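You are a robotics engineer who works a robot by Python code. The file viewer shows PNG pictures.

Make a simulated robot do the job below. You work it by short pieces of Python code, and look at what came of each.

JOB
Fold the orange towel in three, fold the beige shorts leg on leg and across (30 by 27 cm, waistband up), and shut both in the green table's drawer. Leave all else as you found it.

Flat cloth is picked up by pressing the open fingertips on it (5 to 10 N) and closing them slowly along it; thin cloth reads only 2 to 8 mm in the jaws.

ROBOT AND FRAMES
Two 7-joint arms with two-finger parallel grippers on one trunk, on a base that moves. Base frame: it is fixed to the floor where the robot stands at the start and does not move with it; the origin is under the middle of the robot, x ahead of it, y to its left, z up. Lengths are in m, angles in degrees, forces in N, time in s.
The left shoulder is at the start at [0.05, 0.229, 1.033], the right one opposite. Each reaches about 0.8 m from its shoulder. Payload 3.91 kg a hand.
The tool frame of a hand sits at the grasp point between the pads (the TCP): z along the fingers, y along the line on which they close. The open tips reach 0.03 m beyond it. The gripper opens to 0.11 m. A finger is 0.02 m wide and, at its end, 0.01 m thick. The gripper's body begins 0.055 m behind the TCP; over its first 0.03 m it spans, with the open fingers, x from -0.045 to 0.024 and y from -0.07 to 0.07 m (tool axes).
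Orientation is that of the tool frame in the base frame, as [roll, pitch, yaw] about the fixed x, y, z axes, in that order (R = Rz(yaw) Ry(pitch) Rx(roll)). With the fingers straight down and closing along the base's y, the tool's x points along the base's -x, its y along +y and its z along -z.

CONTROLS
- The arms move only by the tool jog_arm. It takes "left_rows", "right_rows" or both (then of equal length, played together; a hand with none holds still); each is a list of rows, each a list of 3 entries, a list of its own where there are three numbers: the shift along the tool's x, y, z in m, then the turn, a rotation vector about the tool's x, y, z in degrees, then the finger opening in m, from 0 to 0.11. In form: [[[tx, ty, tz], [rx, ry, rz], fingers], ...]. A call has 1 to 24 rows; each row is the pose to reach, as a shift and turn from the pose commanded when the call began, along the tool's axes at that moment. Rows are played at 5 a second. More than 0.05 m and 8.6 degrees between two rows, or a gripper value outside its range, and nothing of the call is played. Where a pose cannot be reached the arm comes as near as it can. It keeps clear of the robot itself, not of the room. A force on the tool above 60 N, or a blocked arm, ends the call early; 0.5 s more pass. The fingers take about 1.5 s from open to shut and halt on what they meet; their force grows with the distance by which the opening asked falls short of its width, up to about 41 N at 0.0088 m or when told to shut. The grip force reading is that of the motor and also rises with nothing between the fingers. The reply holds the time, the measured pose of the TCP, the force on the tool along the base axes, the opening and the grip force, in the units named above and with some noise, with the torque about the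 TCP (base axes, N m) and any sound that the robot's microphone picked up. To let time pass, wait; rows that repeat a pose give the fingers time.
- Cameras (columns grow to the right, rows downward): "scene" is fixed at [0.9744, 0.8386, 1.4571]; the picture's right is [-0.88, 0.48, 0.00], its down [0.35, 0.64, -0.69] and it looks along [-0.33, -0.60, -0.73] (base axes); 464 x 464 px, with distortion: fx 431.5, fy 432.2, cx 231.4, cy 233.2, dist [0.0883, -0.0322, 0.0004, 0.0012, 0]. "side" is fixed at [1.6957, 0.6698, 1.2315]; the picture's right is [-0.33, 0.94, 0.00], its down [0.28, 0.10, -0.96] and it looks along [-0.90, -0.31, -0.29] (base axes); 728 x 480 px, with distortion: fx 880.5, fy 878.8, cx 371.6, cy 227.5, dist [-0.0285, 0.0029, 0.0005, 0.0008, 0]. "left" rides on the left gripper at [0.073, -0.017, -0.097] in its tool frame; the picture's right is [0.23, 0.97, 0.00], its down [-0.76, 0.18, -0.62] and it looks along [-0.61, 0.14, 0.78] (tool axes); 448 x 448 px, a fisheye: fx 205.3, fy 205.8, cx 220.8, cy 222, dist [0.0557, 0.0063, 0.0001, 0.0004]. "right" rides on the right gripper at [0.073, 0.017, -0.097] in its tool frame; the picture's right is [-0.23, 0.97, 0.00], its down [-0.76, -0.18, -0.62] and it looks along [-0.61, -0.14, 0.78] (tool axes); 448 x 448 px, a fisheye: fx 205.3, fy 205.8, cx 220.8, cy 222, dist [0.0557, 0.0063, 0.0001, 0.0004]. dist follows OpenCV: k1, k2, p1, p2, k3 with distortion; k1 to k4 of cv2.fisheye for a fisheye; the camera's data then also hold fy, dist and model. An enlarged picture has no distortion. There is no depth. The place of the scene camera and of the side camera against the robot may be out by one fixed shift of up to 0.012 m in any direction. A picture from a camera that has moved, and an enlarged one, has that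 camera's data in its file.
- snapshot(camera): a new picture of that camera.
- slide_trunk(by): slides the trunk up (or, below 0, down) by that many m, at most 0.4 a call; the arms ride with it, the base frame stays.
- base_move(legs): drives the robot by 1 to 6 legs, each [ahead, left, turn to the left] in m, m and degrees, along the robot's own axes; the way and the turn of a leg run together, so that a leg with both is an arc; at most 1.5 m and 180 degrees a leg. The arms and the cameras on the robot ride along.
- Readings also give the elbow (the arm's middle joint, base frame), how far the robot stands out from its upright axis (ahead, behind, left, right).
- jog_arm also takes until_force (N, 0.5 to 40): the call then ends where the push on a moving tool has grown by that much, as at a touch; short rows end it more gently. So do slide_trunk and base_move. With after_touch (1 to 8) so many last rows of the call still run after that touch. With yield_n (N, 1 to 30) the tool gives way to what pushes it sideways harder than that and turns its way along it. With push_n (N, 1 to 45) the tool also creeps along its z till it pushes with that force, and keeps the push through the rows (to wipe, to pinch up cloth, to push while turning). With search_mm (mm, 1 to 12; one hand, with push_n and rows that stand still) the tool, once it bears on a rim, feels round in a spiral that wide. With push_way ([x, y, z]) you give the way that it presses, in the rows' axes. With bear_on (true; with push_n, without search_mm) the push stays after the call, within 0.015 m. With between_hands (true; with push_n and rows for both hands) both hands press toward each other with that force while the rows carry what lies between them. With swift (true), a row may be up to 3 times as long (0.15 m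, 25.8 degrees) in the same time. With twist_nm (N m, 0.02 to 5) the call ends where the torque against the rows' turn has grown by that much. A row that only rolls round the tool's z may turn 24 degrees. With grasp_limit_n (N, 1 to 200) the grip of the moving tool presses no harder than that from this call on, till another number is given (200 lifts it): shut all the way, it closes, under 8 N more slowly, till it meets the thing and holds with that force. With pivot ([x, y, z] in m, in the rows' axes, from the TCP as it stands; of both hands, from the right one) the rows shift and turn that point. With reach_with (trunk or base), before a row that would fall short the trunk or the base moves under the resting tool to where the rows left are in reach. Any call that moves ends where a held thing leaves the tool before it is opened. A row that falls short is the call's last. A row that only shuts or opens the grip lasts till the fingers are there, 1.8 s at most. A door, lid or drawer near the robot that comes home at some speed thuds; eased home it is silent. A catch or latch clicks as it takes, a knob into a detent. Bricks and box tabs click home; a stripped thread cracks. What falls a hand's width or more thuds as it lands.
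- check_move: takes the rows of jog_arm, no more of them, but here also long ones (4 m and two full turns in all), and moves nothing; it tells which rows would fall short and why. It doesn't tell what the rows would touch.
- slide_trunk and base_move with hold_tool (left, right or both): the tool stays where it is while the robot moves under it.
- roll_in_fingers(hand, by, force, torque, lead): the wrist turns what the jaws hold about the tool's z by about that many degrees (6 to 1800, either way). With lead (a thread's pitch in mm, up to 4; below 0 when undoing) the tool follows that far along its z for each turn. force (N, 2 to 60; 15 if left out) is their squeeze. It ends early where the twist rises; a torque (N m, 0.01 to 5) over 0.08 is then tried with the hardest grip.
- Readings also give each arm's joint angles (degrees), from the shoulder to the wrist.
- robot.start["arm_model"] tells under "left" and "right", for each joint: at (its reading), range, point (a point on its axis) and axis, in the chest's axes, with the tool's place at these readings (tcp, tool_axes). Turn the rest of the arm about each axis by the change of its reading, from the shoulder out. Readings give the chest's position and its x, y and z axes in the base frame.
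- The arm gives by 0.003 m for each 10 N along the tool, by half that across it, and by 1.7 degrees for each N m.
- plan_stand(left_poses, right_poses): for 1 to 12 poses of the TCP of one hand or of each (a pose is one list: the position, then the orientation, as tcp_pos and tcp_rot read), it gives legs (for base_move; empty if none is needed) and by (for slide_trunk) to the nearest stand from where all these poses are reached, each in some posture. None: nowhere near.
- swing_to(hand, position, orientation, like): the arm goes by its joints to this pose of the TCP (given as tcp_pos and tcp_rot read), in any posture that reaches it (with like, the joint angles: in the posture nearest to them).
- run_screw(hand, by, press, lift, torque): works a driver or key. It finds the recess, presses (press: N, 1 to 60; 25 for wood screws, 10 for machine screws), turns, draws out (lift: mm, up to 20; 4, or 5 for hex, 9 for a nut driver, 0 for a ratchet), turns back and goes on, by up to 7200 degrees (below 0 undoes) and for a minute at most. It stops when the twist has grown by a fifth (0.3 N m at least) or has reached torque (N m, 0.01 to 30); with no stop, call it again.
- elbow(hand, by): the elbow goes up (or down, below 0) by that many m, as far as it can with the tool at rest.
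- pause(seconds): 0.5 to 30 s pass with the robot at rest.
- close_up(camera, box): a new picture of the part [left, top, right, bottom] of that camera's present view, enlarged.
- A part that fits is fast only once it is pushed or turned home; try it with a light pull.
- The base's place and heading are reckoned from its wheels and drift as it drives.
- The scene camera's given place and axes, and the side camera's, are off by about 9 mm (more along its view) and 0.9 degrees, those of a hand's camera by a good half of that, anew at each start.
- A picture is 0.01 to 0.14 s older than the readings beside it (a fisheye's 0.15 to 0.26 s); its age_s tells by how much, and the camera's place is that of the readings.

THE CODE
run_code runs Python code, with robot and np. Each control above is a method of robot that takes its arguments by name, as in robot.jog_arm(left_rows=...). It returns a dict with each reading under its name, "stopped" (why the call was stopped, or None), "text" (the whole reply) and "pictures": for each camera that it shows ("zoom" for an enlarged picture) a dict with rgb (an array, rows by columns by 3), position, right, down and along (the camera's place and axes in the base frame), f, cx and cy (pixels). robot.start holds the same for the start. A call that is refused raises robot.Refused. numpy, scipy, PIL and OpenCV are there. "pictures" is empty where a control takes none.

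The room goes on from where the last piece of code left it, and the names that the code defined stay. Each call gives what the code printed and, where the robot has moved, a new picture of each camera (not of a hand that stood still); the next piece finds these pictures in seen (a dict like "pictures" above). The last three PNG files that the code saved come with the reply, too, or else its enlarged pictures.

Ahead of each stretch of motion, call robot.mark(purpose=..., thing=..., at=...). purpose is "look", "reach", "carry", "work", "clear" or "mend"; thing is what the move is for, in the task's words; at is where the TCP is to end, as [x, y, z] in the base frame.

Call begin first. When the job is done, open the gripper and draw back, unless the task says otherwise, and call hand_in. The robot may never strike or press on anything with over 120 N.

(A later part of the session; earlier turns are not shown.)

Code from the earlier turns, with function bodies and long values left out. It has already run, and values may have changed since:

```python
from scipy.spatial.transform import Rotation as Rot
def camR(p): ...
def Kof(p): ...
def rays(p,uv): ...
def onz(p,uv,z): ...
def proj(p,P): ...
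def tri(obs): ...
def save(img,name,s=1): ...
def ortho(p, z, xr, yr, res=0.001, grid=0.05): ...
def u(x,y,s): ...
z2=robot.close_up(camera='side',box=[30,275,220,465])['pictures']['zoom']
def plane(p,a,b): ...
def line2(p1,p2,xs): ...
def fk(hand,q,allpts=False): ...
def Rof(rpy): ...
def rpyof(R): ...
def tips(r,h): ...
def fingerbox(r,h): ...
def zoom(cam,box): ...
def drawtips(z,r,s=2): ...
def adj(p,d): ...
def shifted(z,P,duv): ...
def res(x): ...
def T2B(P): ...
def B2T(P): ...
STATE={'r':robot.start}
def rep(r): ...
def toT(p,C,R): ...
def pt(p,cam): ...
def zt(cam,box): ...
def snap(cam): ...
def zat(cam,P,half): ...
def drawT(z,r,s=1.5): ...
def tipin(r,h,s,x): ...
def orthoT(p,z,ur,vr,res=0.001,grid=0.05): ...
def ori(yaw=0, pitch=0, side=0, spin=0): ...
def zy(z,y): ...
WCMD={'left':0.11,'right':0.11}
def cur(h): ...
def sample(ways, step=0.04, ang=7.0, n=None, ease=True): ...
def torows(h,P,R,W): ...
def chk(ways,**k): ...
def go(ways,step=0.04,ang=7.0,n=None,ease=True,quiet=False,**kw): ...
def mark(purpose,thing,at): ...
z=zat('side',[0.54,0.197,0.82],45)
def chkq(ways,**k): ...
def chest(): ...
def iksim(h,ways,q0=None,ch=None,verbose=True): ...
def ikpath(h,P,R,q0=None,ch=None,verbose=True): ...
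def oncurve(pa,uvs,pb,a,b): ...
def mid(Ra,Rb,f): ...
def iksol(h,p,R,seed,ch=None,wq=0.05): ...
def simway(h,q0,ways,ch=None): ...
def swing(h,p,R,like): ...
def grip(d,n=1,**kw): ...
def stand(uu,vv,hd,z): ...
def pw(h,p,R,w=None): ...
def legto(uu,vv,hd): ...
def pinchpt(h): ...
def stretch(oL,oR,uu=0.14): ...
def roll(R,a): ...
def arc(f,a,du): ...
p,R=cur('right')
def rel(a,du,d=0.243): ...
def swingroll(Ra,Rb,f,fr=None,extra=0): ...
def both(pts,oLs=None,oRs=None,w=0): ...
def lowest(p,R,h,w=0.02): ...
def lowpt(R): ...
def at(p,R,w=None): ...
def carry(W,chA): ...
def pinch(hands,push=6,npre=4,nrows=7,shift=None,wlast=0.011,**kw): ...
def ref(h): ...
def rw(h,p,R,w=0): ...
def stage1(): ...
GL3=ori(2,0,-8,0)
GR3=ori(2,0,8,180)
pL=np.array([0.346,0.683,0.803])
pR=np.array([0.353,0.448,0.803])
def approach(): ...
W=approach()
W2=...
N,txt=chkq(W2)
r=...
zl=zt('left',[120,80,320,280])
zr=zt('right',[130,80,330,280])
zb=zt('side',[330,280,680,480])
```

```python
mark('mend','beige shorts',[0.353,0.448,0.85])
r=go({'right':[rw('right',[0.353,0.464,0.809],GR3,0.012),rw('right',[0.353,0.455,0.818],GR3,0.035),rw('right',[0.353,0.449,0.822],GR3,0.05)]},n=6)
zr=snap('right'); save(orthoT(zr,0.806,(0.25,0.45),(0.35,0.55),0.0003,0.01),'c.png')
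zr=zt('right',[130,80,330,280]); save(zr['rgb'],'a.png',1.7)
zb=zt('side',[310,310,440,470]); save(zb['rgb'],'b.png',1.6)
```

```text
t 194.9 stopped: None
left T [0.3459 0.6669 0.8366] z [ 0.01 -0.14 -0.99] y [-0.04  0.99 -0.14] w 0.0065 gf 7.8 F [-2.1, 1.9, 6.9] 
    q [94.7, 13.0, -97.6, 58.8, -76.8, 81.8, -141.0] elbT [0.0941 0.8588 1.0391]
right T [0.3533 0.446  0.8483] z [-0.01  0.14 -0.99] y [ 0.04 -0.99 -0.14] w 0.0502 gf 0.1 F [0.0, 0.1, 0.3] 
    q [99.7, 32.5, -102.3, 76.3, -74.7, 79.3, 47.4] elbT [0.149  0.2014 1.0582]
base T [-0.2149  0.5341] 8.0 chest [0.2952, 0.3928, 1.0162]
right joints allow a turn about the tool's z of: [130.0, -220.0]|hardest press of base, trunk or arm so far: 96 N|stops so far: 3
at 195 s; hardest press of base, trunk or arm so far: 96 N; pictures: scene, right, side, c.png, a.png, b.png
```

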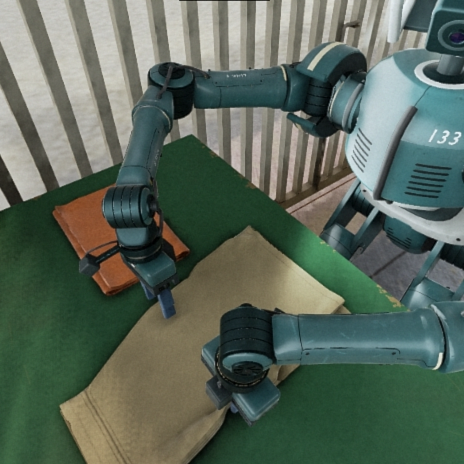

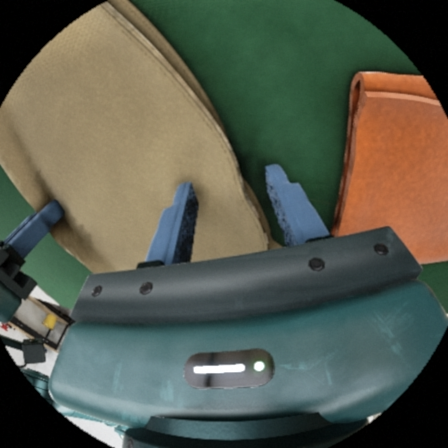

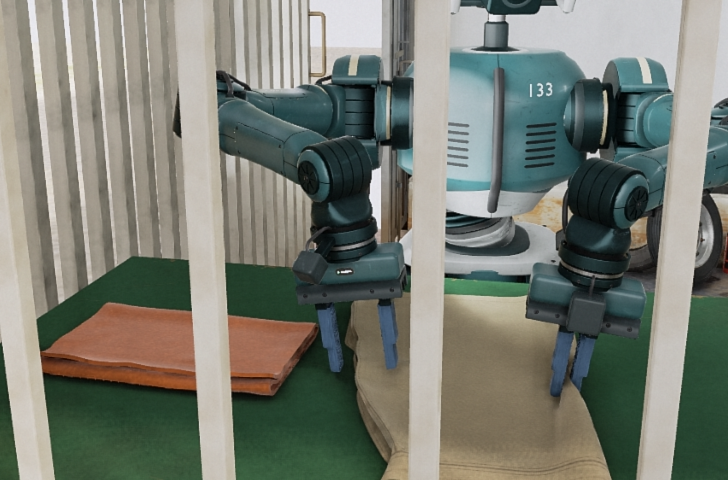

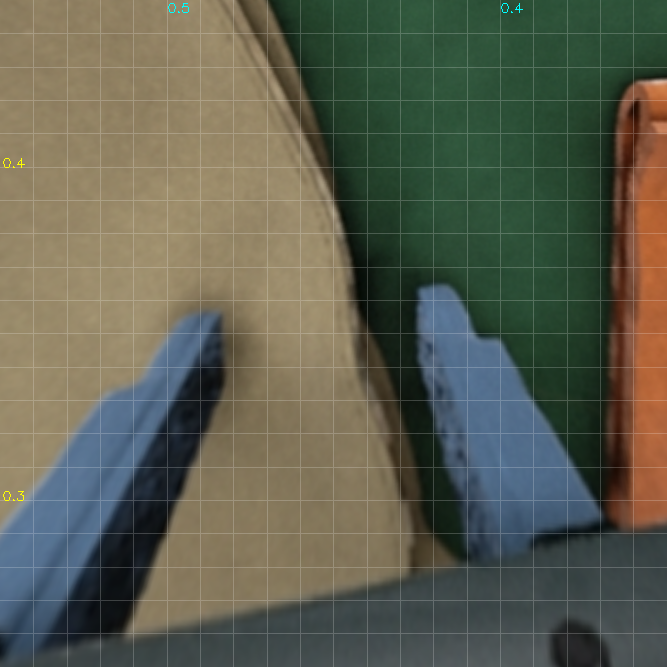

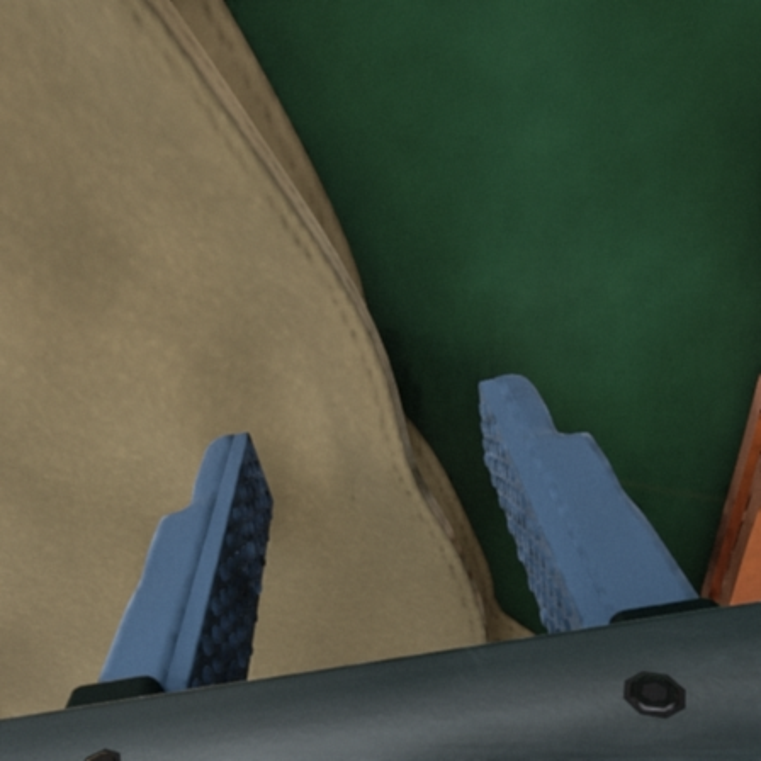

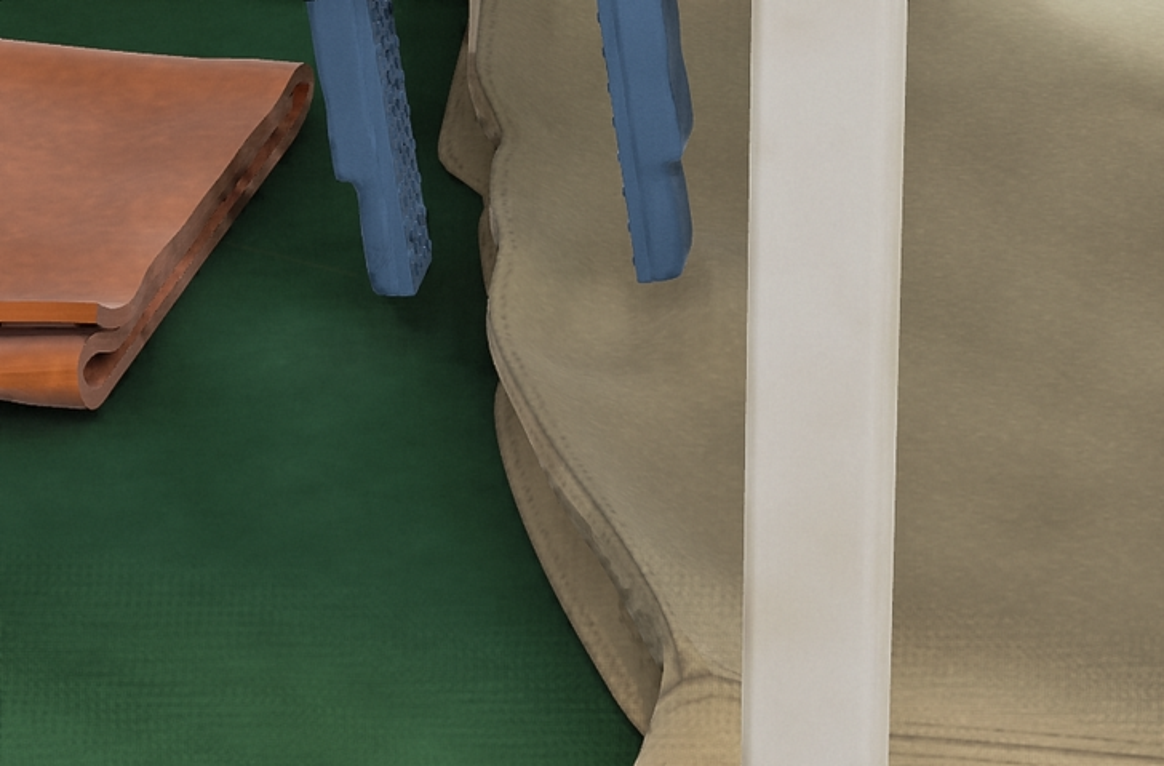

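```python
import inspect
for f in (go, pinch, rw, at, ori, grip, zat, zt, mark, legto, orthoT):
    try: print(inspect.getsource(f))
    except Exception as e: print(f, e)
print(STATE['r']['text'])
print(WCMD)
```

```text
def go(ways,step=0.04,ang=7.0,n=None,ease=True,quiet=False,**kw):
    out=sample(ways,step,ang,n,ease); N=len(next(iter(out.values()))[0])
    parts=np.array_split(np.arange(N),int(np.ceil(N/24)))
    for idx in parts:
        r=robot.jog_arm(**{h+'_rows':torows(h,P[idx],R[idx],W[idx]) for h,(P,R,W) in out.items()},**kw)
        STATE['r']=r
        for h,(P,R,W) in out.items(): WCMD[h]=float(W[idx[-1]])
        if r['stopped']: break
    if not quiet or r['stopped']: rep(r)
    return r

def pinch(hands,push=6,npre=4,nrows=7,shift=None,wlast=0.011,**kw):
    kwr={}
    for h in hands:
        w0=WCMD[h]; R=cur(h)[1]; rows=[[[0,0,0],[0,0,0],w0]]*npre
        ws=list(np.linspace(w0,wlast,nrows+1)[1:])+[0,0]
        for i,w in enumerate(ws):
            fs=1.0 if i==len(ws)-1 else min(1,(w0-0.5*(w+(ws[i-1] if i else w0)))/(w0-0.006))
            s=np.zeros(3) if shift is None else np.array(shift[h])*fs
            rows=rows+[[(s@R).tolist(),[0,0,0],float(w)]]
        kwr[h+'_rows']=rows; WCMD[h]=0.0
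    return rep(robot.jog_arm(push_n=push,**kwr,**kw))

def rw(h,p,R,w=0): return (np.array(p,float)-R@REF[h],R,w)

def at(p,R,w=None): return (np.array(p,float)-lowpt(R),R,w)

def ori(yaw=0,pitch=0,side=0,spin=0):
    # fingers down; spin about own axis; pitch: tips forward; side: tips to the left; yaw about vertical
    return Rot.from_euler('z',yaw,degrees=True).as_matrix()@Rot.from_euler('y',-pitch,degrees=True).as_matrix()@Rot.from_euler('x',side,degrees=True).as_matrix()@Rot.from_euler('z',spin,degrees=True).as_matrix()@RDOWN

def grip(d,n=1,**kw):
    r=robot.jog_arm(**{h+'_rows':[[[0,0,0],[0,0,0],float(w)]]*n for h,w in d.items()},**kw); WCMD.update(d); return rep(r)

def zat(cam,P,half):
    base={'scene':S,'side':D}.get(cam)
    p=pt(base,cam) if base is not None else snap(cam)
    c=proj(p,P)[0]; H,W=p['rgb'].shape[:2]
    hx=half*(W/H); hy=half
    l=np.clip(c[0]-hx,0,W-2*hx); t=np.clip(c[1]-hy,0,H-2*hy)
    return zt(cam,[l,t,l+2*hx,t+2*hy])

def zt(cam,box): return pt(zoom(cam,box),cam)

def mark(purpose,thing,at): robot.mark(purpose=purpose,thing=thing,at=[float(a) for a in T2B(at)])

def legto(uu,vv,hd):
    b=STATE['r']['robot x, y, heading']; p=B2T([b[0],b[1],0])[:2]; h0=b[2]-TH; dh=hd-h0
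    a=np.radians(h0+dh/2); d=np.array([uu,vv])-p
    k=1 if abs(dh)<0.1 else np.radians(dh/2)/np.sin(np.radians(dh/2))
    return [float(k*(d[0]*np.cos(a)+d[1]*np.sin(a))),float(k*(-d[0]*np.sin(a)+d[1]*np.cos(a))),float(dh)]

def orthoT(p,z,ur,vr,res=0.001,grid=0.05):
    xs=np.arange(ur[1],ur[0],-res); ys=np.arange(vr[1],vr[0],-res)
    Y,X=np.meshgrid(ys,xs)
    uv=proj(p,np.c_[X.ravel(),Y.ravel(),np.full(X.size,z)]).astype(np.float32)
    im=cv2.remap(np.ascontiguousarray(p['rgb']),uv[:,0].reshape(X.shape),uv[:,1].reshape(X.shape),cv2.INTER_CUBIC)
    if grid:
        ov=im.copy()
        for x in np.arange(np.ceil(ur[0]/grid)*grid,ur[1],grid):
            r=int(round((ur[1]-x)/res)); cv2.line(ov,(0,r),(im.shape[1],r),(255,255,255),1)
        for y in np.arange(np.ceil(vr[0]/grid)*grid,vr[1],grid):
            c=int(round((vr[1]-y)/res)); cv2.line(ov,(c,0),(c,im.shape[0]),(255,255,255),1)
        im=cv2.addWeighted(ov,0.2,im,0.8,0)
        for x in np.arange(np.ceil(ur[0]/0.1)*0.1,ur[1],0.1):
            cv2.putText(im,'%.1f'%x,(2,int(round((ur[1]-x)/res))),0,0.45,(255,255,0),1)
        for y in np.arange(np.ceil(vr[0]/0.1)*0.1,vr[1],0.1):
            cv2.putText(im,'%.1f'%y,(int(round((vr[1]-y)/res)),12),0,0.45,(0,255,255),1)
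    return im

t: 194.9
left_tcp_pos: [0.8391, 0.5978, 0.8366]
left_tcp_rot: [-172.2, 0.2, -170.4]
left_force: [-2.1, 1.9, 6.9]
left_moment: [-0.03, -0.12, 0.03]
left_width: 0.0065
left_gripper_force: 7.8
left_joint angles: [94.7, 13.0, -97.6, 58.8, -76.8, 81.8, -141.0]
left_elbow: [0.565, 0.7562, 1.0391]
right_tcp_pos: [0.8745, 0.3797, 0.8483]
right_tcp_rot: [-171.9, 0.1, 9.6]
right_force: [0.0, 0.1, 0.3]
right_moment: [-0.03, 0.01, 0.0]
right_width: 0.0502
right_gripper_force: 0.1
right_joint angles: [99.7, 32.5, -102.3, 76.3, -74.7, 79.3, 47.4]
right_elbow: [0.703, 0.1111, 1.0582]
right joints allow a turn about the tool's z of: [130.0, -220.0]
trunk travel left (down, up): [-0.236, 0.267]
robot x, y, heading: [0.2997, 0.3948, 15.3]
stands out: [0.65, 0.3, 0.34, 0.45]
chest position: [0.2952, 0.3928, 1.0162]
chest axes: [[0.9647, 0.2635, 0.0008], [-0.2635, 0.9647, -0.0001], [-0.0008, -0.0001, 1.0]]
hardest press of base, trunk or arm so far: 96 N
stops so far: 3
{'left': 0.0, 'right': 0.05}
at 195 s; hardest press of base, trunk or arm so far: 96 N; pictures: none, as the robot has not moved
```

```python
print(cur('right'), ref('right'), ref('left'))
p=snap('right'); save(p['rgb'],'r0',2)
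z=zat('scene',[0.35,0.55,0.8],50); save(z['rgb'],'s0',1)
z2=zat('side',[0.35,0.47,0.81],35); save(z2['rgb'],'d0',1)
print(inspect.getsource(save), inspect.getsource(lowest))
```

```text
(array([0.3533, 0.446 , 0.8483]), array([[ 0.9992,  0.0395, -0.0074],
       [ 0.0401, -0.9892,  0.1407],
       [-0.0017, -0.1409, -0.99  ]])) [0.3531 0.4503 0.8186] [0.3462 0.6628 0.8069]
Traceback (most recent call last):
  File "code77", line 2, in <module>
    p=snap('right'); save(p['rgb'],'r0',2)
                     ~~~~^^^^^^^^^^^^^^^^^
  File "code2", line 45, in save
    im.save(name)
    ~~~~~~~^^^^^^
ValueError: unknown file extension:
at 195 s; hardest press of base, trunk or arm so far: 96 N; pictures: none, as the robot has not moved
```

```python
p=snap('right'); save(p['rgb'],'r0.png',2)
z=zat('scene',[0.35,0.55,0.8],50); save(z['rgb'],'s0.png',2)
z2=zat('side',[0.35,0.47,0.81],35); save(z2['rgb'],'d0.png',1)
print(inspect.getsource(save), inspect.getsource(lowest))
```

```text
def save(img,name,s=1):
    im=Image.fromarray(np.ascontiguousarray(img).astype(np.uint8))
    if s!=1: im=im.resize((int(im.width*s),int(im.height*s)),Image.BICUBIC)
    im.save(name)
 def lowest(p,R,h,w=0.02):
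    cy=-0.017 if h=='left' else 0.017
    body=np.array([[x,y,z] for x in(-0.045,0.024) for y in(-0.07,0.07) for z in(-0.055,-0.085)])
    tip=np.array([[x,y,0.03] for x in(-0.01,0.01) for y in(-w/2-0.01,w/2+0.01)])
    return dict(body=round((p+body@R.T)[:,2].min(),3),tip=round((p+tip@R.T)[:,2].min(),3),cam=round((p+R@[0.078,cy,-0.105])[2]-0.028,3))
at 195 s; hardest press of base, trunk or arm so far: 96 N; pictures: r0.png, s0.png, d0.png
```

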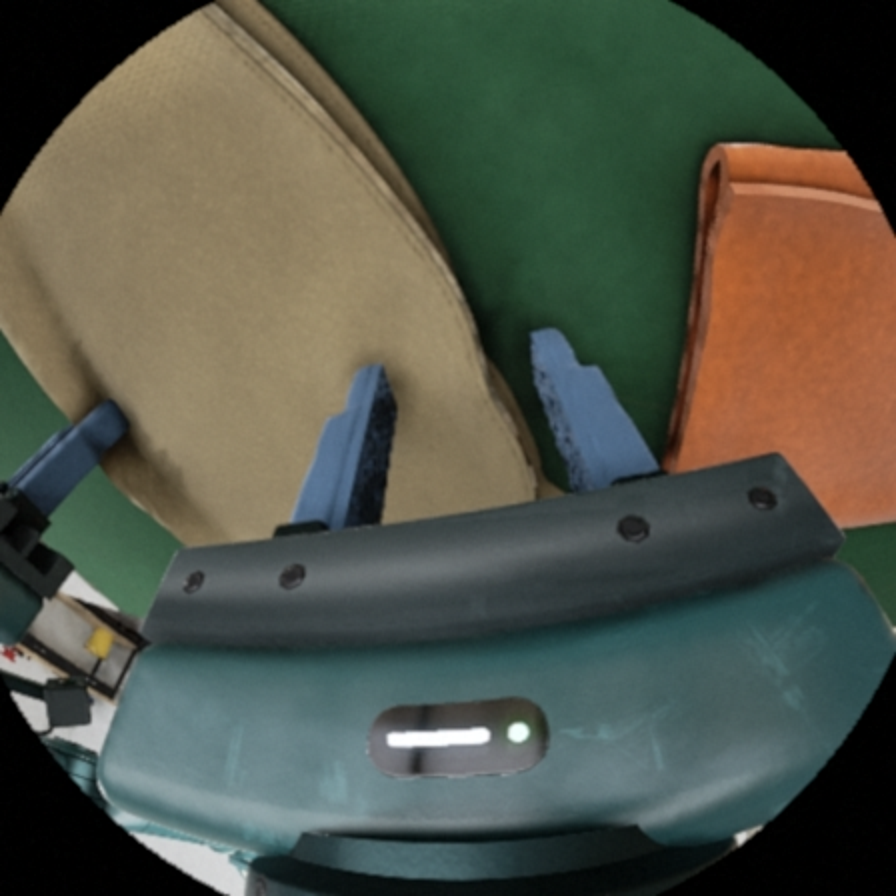

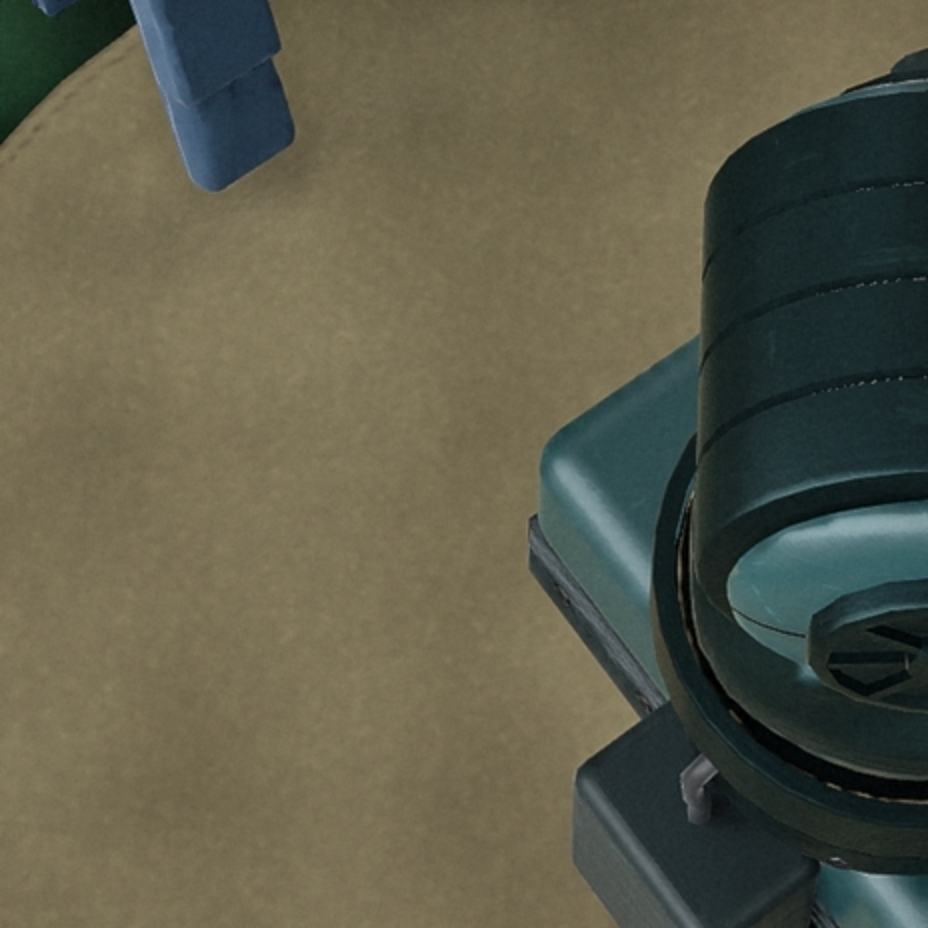

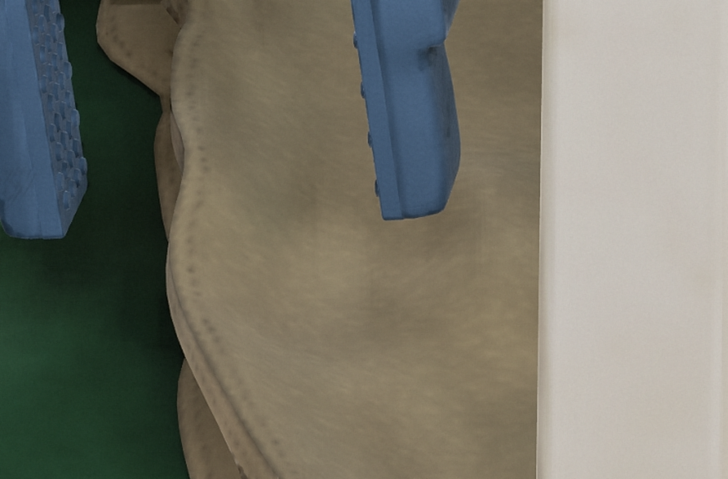

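```python
def inpose(Pin,th,w,yaw=2):
    R=ori(yaw,0,th,180); return (np.array(Pin)-R@np.array([0,-w/2,0.03]),R,w)
mark('mend','beige shorts',[0.353,0.46,0.835])
r=go({'right':[inpose([0.353,0.492,0.811],6.3,0.06)]},n=3)
r=robot.jog_arm(right_rows=[[[0,0,0],[0,0,0],0.06]]*5,push_n=9); rep(r)
print(r['right_force'],r['right_moment'])
p,R=cur('right'); print('inner',p+R@[0,-0.03,0.03],'outer',p+R@[0,0.04,0.03])
z2=zat('side',[0.35,0.47,0.81],35); save(z2['rgb'],'d0.png',1)
```

```text
t 196.0 stopped: None
left T [0.3459 0.6668 0.8366] z [ 0.01 -0.14 -0.99] y [-0.04  0.99 -0.14] w 0.0065 gf 8.0 F [-2.0, 2.0, 6.7] 
    q [94.7, 13.0, -97.6, 58.8, -76.8, 81.8, -141.0] elbT [0.0941 0.8588 1.0391]
right T [0.355  0.4587 0.8369] z [-0.01  0.11 -0.99] y [ 0.03 -0.99 -0.11] w 0.06 gf 0.0 F [0.1, -0.3, 0.3] 
    q [98.9, 29.6, -103.2, 74.5, -75.9, 79.0, 48.9] elbT [0.155  0.2166 1.055 ]
base T [-0.2149  0.5341] 8.0 chest [0.2952, 0.3927, 1.0162]
right joints allow a turn about the tool's z of: [140.0, -220.0]|hardest press of base, trunk or arm so far: 96 N|stops so far: 3
t 197.1 stopped: None
left T [0.3456 0.6669 0.8366] z [ 0.01 -0.14 -0.99] y [-0.04  0.99 -0.14] w 0.0065 gf 8.5 F [-1.6, 1.8, 6.7] 
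    q [94.7, 13.0, -97.6, 58.8, -76.8, 81.7, -141.0] elbT [0.0952 0.8585 1.0379]
right T [0.3544 0.4593 0.8357] z [ 0.    0.1  -0.99] y [ 0.03 -0.99 -0.1 ] w 0.06 gf 0.2 F [-0.2, -0.8, 8.2] 
    q [98.8, 29.4, -103.3, 74.6, -76.4, 78.9, 49.3] elbT [0.1551 0.2177 1.0549]
base T [-0.2149  0.5342] 8.0 chest [0.2947, 0.3928, 1.0162]
right joints allow a turn about the tool's z of: [130.0, -220.0]|hardest press of base, trunk or arm so far: 96 N|stops so far: 3
[-0.2, -0.8, 8.2] [-0.32, -0.06, -0.02]
inner [0.3534 0.4922 0.8089] outer [0.3557 0.4226 0.8017]
at 197 s; hardest press of base, trunk or arm so far: 96 N; pictures: scene, right, side, d0.png
```

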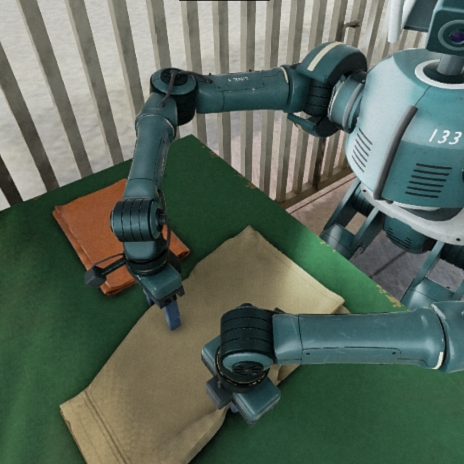

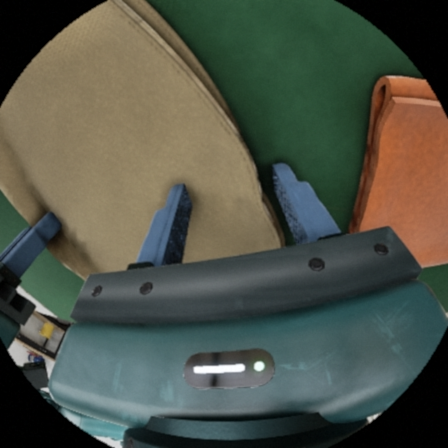

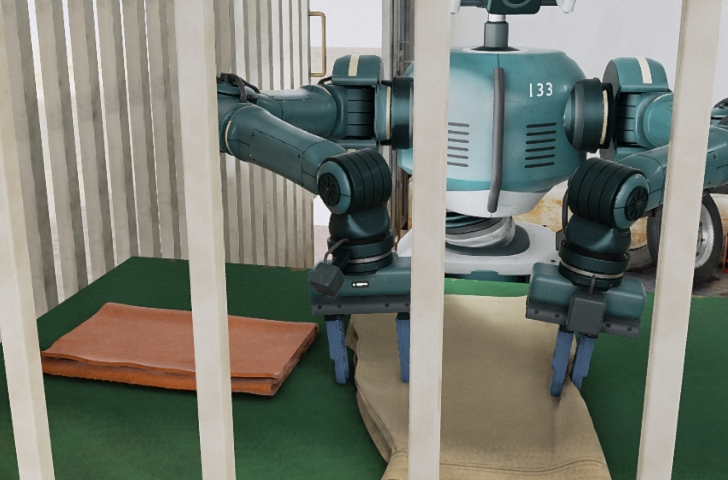

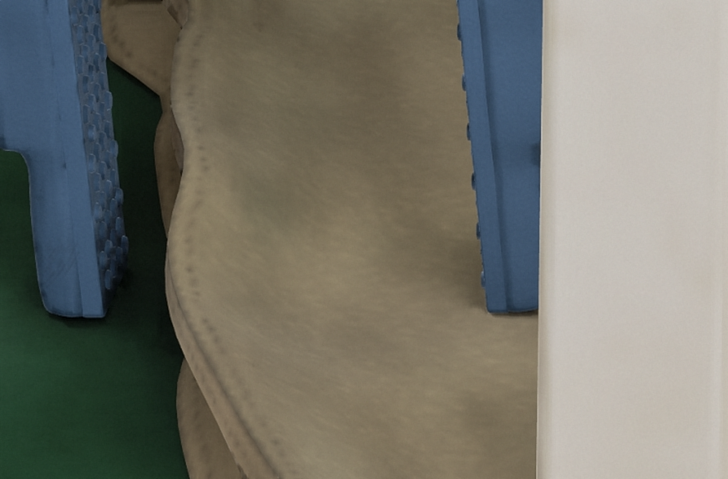

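```python
p,R=cur('right'); O0=p+R@[0,0.04,0.03]
def outpose(w,h,yaw=2):
    th=np.degrees(np.arcsin(min(0.33,h/(w+0.01)))); R=ori(yaw,0,th,180)
    O=O0+np.array([0,1,0])*(0.06-w)*0.9
    return (O-R@np.array([0,w/2+0.01,0.03]),R,w)
def rows_from(h,Ws):
    return torows(h,np.array([w[0] for w in Ws]),np.array([w[1] for w in Ws]),np.array([w[2] for w in Ws]))
Ws=[outpose(w,h) for w,h in zip([0.055,0.05,0.045,0.04,0.035],[0.0062,0.0058,0.0058,0.0058,0.0058])]
rows=rows_from('right',Ws); print(np.round([r_[0]+r_[1] for r_ in rows],4))
mark('work','beige shorts',[0.353,0.48,0.835])
r=robot.jog_arm(right_rows=rows); rep(r); WCMD['right']=0.035
print(r['right_force'],r['right_moment'])
p,R=cur('right'); w=r['right_width']; print('inner',p+R@[0,-w/2,0.03],'outer',p+R@[0,w/2+0.01,0.03])
z2=zat('side',[0.35,0.47,0.81],35); save(z2['rgb'],'d0.png',1)
```

```text
Traceback (most recent call last):
  File "code80", line 9, in <module>
    rows=rows_from('right',Ws); print(np.round([r_[0]+r_[1] for r_ in rows],4))
  File "code80", line 7, in rows_from
    return torows(h,np.array([w[0] for w in Ws]),np.array([w[1] for w in Ws]),np.array([w[2] for w in Ws]))
  File "code16", line 37, in torows
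    return [[((P[i]-p0)@R0).round(5).tolist(),np.degrees(Rot.from_matrix(R0.T@R[i].as_matrix()).as_rotvec()).round(3).tolist(),float(np.clip(round(W[i],4),0,0.11))] for i in range(len(P))]
                                                                              ^^^^^^^^^^^^^^
AttributeError: 'numpy.ndarray' object has no attribute 'as_matrix'
at 197 s; hardest press of base, trunk or arm so far: 96 N; pictures: none, as the robot has not moved
```

```python
def rows_from(h,Ws):
    return torows(h,np.array([w[0] for w in Ws]),Rot.from_matrix(np.array([w[1] for w in Ws])),np.array([w[2] for w in Ws]))
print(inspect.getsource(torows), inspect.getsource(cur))
rows=rows_from('right',Ws); print(np.round([r_[0]+r_[1] for r_ in rows],4))
mark('work','beige shorts',[0.353,0.48,0.835])
r=robot.jog_arm(right_rows=rows); rep(r); WCMD['right']=0.035
print(r['right_force'],r['right_moment'])
p,R=cur('right'); w=r['right_width']; print('inner',p+R@[0,-w/2,0.03],'outer',p+R@[0,w/2+0.01,0.03])
z2=zat('side',[0.35,0.47,0.81],35); save(z2['rgb'],'d0.png',1)
```

```text
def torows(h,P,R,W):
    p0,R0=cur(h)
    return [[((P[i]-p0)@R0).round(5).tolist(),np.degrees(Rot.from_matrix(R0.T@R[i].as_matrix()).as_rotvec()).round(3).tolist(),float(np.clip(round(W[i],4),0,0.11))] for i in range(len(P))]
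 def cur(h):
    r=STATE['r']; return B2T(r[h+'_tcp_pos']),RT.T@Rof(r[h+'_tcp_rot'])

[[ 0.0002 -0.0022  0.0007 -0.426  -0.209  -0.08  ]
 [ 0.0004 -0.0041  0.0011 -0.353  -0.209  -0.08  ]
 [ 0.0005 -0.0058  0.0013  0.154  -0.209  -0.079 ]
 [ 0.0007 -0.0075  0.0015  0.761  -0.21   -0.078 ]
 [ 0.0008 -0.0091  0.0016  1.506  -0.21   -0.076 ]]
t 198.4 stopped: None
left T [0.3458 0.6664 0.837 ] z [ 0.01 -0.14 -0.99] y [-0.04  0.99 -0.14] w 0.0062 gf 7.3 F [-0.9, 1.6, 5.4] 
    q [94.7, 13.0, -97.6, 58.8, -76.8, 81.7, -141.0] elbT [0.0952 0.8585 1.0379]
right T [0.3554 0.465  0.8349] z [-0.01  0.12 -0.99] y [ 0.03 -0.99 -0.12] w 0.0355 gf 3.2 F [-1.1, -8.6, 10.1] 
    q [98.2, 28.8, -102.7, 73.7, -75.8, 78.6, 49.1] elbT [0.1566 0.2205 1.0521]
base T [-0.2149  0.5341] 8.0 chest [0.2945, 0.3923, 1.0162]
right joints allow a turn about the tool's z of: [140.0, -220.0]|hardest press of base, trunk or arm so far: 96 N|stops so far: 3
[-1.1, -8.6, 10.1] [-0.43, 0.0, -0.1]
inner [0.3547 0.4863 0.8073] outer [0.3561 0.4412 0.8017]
at 199 s; hardest press of base, trunk or arm so far: 96 N; pictures: scene, right, side, d0.png
```

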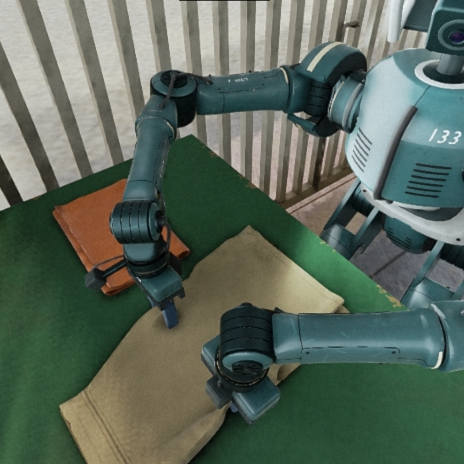

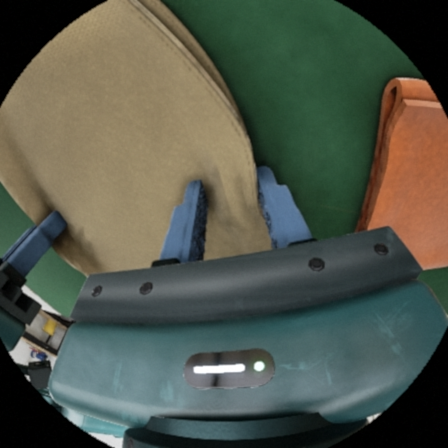

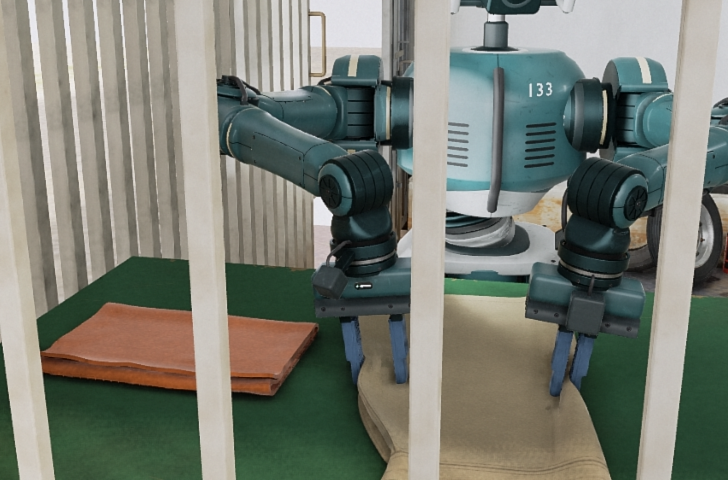

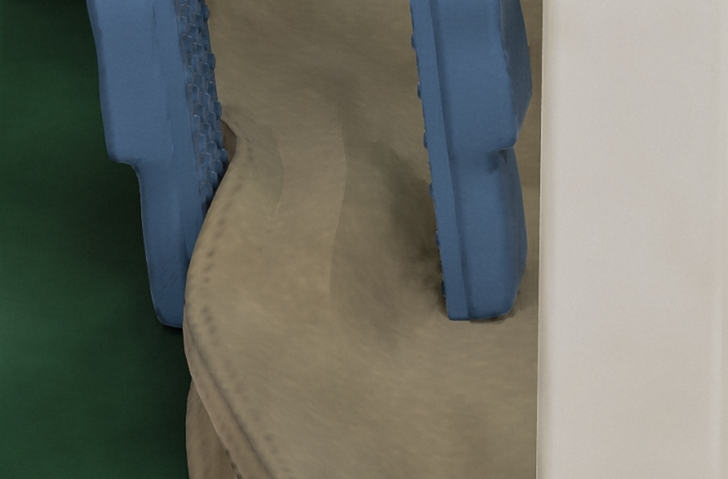

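```python
p,R=cur('right'); w=r['right_width']; O1=p+R@[0,w/2+0.01,0.03]
def outpose(w,h,wc=None,yaw=2):
    th=np.degrees(np.arcsin(min(0.25,h/(w+0.01)))); R=ori(yaw,0,th,180)
    O=O1+np.array([0,1,0])*(0.035-w)*0.85
    return (O-R@np.array([0,w/2+0.01,0.03]),R,w if wc is None else wc)
Ws=[outpose(w,0.0055) for w in [0.03,0.025,0.02,0.016,0.012]]+[outpose(0.009,0.0055,0.0)]*3
rows=rows_from('right',Ws)
r=robot.jog_arm(right_rows=rows); rep(r); WCMD['right']=0.0
print(r['right_force'],r['right_moment'])
z2=zat('side',[0.35,0.47,0.81],35); save(z2['rgb'],'d0.png',1)
save(snap('right')['rgb'][100:330,100:360],'r0.png',3)
```

```text
t 200.2 stopped: None
left T [0.3458 0.6664 0.8369] z [ 0.01 -0.14 -0.99] y [-0.04  0.99 -0.14] w 0.0062 gf 7.7 F [-0.9, 1.1, 6.1] 
    q [94.6, 12.9, -97.5, 58.8, -76.8, 81.6, -141.0] elbT [0.0952 0.8585 1.0379]
right T [0.3564 0.4743 0.8359] z [-0.01  0.27 -0.96] y [ 0.04 -0.96 -0.27] w 0.006 gf 32.2 F [0.1, -1.1, 10.7] 
    q [95.8, 31.6, -99.3, 74.6, -72.8, 74.0, 46.1] elbT [0.1527 0.206  1.041 ]
base T [-0.2149  0.5342] 8.0 chest [0.2946, 0.3927, 1.0162]
right joints allow a turn about the tool's z of: [130.0, -220.0]|hardest press of base, trunk or arm so far: 96 N|stops so far: 3
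[0.1, -1.1, 10.7] [0.06, 0.02, 0.0]
at 200 s; hardest press of base, trunk or arm so far: 96 N; pictures: scene, right, side, d0.png, r0.png
```

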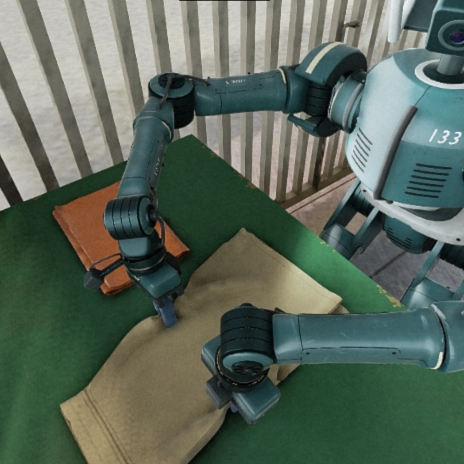

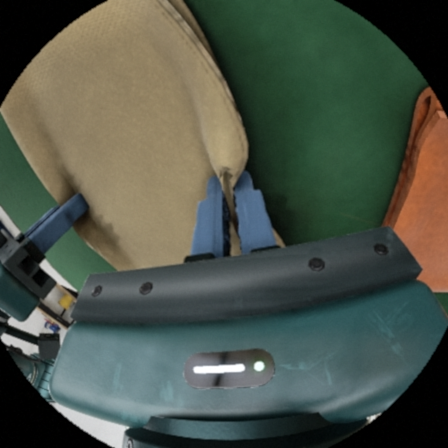

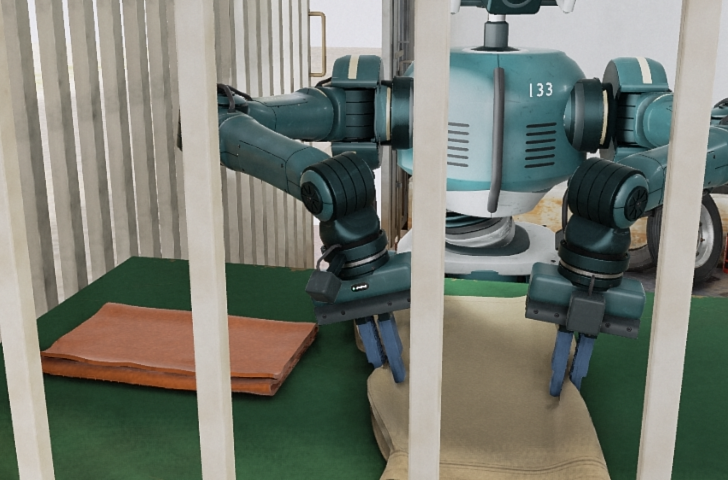

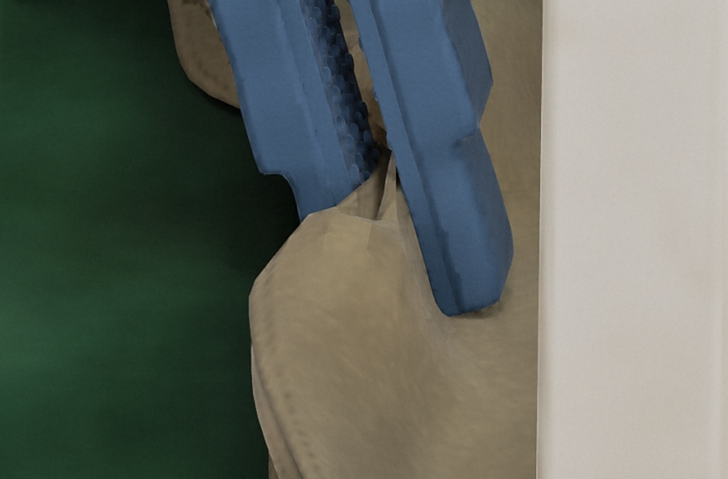

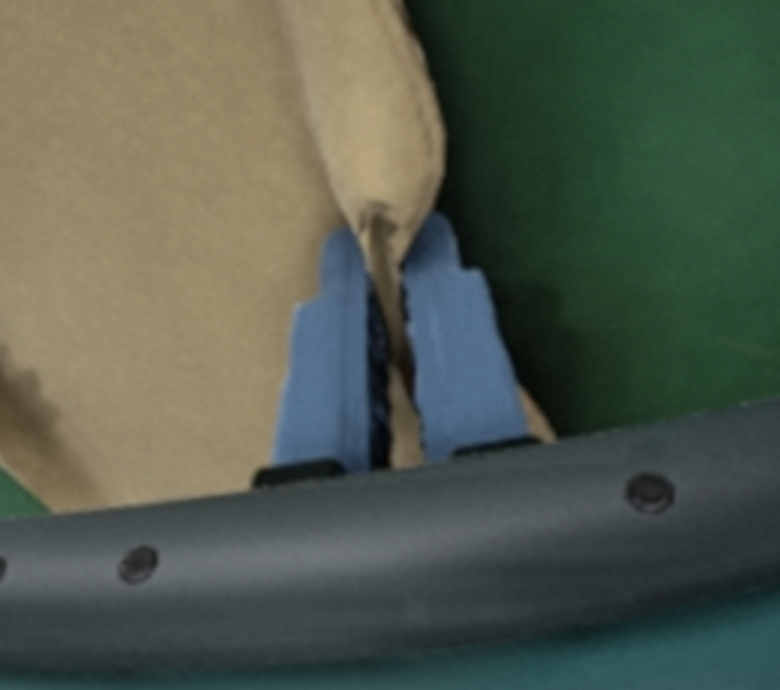

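```python
tl,tr=ref('left'),ref('right'); print(tl,tr)
OL=ori(0,14,-5,0); OR=ori(0,14,5,180)
Rl,Rr=cur('left')[1],cur('right')[1]
W={'left':[rw('left',[0.352,tl[1]+0.001,0.885],mid(Rl,OL,0.3))],'right':[rw('right',[0.357,tr[1]-0.001,0.885],mid(Rr,OR,0.4))]}
print(chkq(W))
mark('work','beige shorts',[0.36,0.57,1.11])
r=go(W,step=0.02)
z=zat('side',[0.35,0.55,0.85],90); save(z['rgb'],'d0.png',1)
save(np.hstack([snap('left')['rgb'],snap('right')['rgb']]),'h.png',1.6)
```

```text
[0.3461 0.6623 0.8072] [0.3561 0.4823 0.807 ]
(4, 'every row is in reach')
t 201.8 stopped: None
left T [0.3508 0.6659 0.9104] z [ 0.07 -0.12 -0.99] y [-0.02  0.99 -0.12] w 0.0036 gf 41.2 F [-0.3, -2.9, -1.0] 
    q [101.5, 13.1, -95.0, 59.5, -76.4, 86.1, -140.4] elbT [0.0889 0.8584 1.0761]
right T [0.3539 0.4757 0.9079] z [ 0.09  0.19 -0.98] y [ 0.04 -0.98 -0.19] w 0.006 gf 31.3 F [-0.5, 2.7, -0.7] 
    q [104.3, 31.3, -98.5, 78.5, -75.4, 79.7, 52.3] elbT [0.1467 0.2066 1.0809]
base T [-0.2149  0.5341] 8.0 chest [0.2959, 0.3928, 1.0162]
left joints allow a turn about the tool's z of: [30.0, -320.0]|right joints allow a turn about the tool's z of: [120.0, -220.0]|hardest press of base, trunk or arm so far: 96 N|stops so far: 3
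at 202 s; hardest press of base, trunk or arm so far: 96 N; pictures: scene, right, left, side, d0.png, h.png
```

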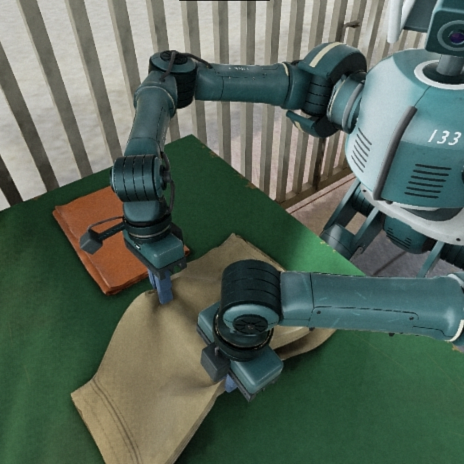

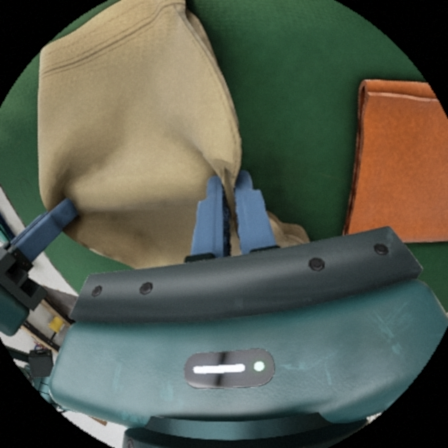

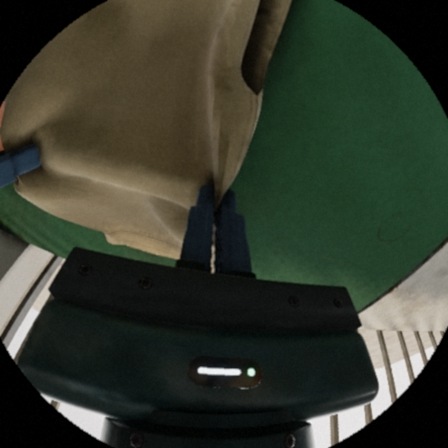

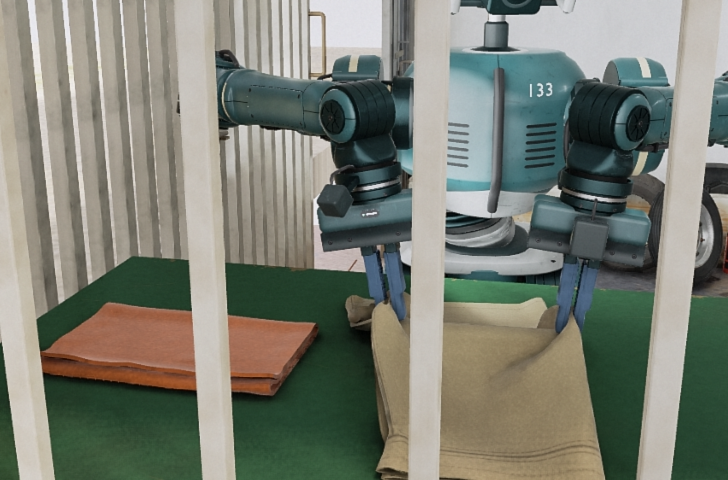

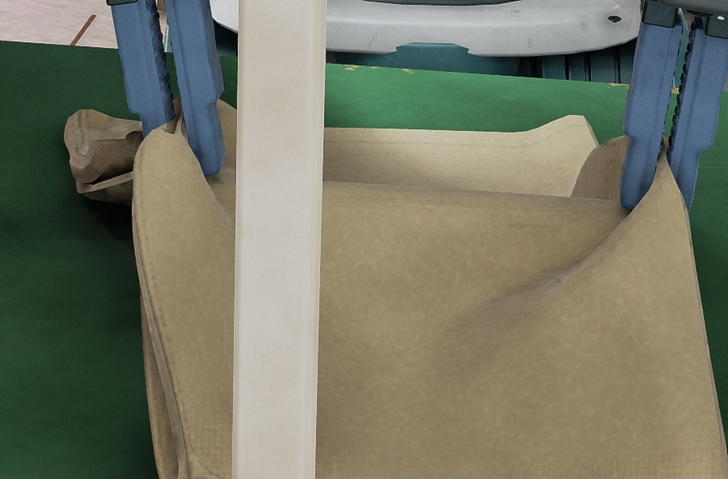

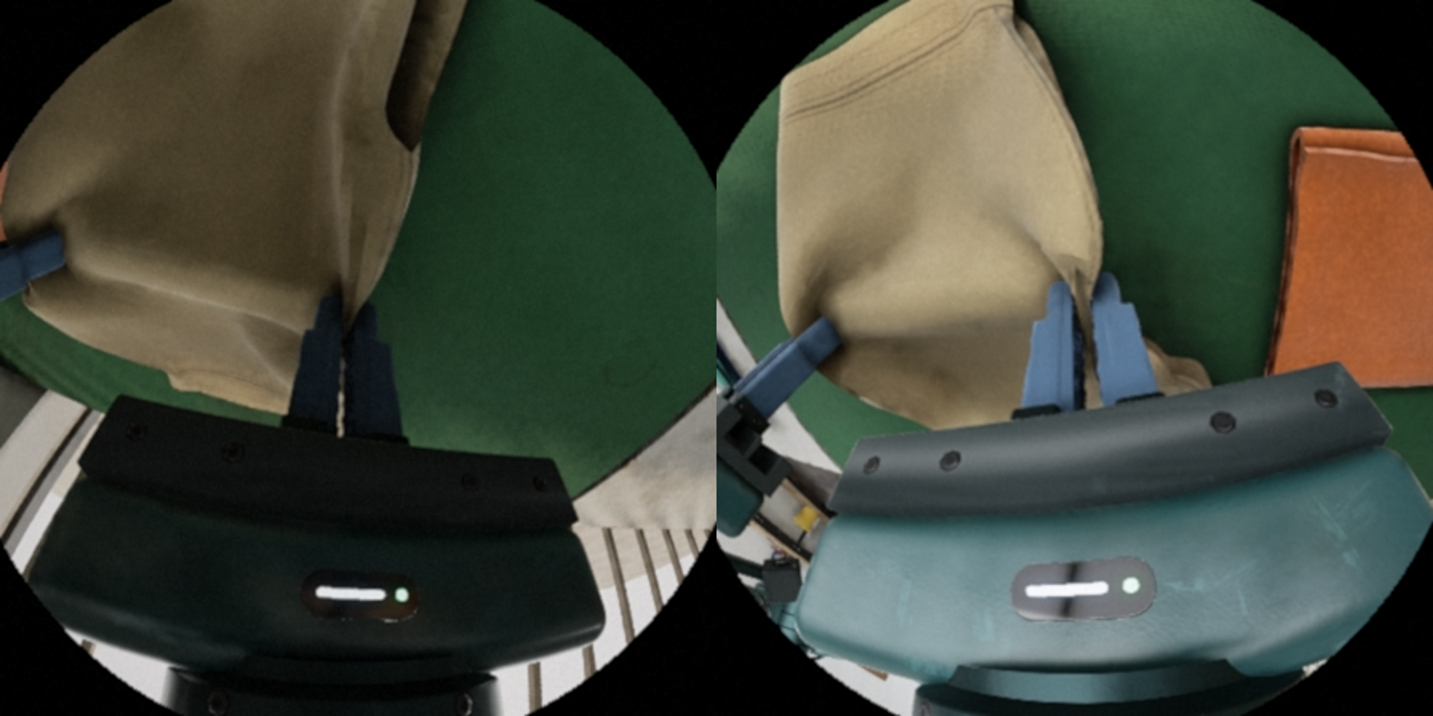

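```python
tl,tr=ref('left'),ref('right'); print(tl,tr)
VL,VR=tl[1]-0.002,tr[1]+0.002
W={'left':[rw('left',[0.365,VL,1.09],OL)],'right':[rw('right',[0.365,VR,1.09],OR)]}
print(chkq(W))
r=go(W,step=0.025)
z=zat('side',[0.35,0.55,0.93],160); save(z['rgb'],'d0.png',1)
z=zat('scene',[0.35,0.55,0.93],130); save(z['rgb'],'s0.png',1.5)
save(np.hstack([snap('left')['rgb'],snap('right')['rgb']]),'h.png',1.6)
```

```text
[0.353  0.6624 0.8807] [0.3565 0.4815 0.8786]
(7, 'every row is in reach')
t 204.5 stopped: None
left T [0.3573 0.6638 1.1197] z [ 0.24 -0.09 -0.97] y [ 0.02  1.   -0.08] w 0.0034 gf 41.7 F [-0.7, -0.8, -1.4] 
    q [119.8, 2.0, -89.2, 35.2, -75.7, 100.4, -152.3] elbT [0.0666 0.7946 1.1711]
right T [0.3583 0.4809 1.1192] z [ 0.24  0.09 -0.97] y [ 0.02 -1.   -0.09] w 0.006 gf 31.3 F [0.1, 0.3, -1.3] 
    q [123.7, 19.0, -94.6, 57.3, -73.0, 99.2, 47.3] elbT [0.1211 0.2665 1.1819]
base T [-0.2149  0.5341] 8.0 chest [0.296, 0.3929, 1.0169]
left joints allow a turn about the tool's z of: [20.0, -330.0]|right joints allow a turn about the tool's z of: [130.0, -220.0]|hardest press of base, trunk or arm so far: 96 N|stops so far: 3
at 207 s; hardest press of base, trunk or arm so far: 96 N; pictures: scene, right, left, side, d0.png, s0.png, h.png
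```

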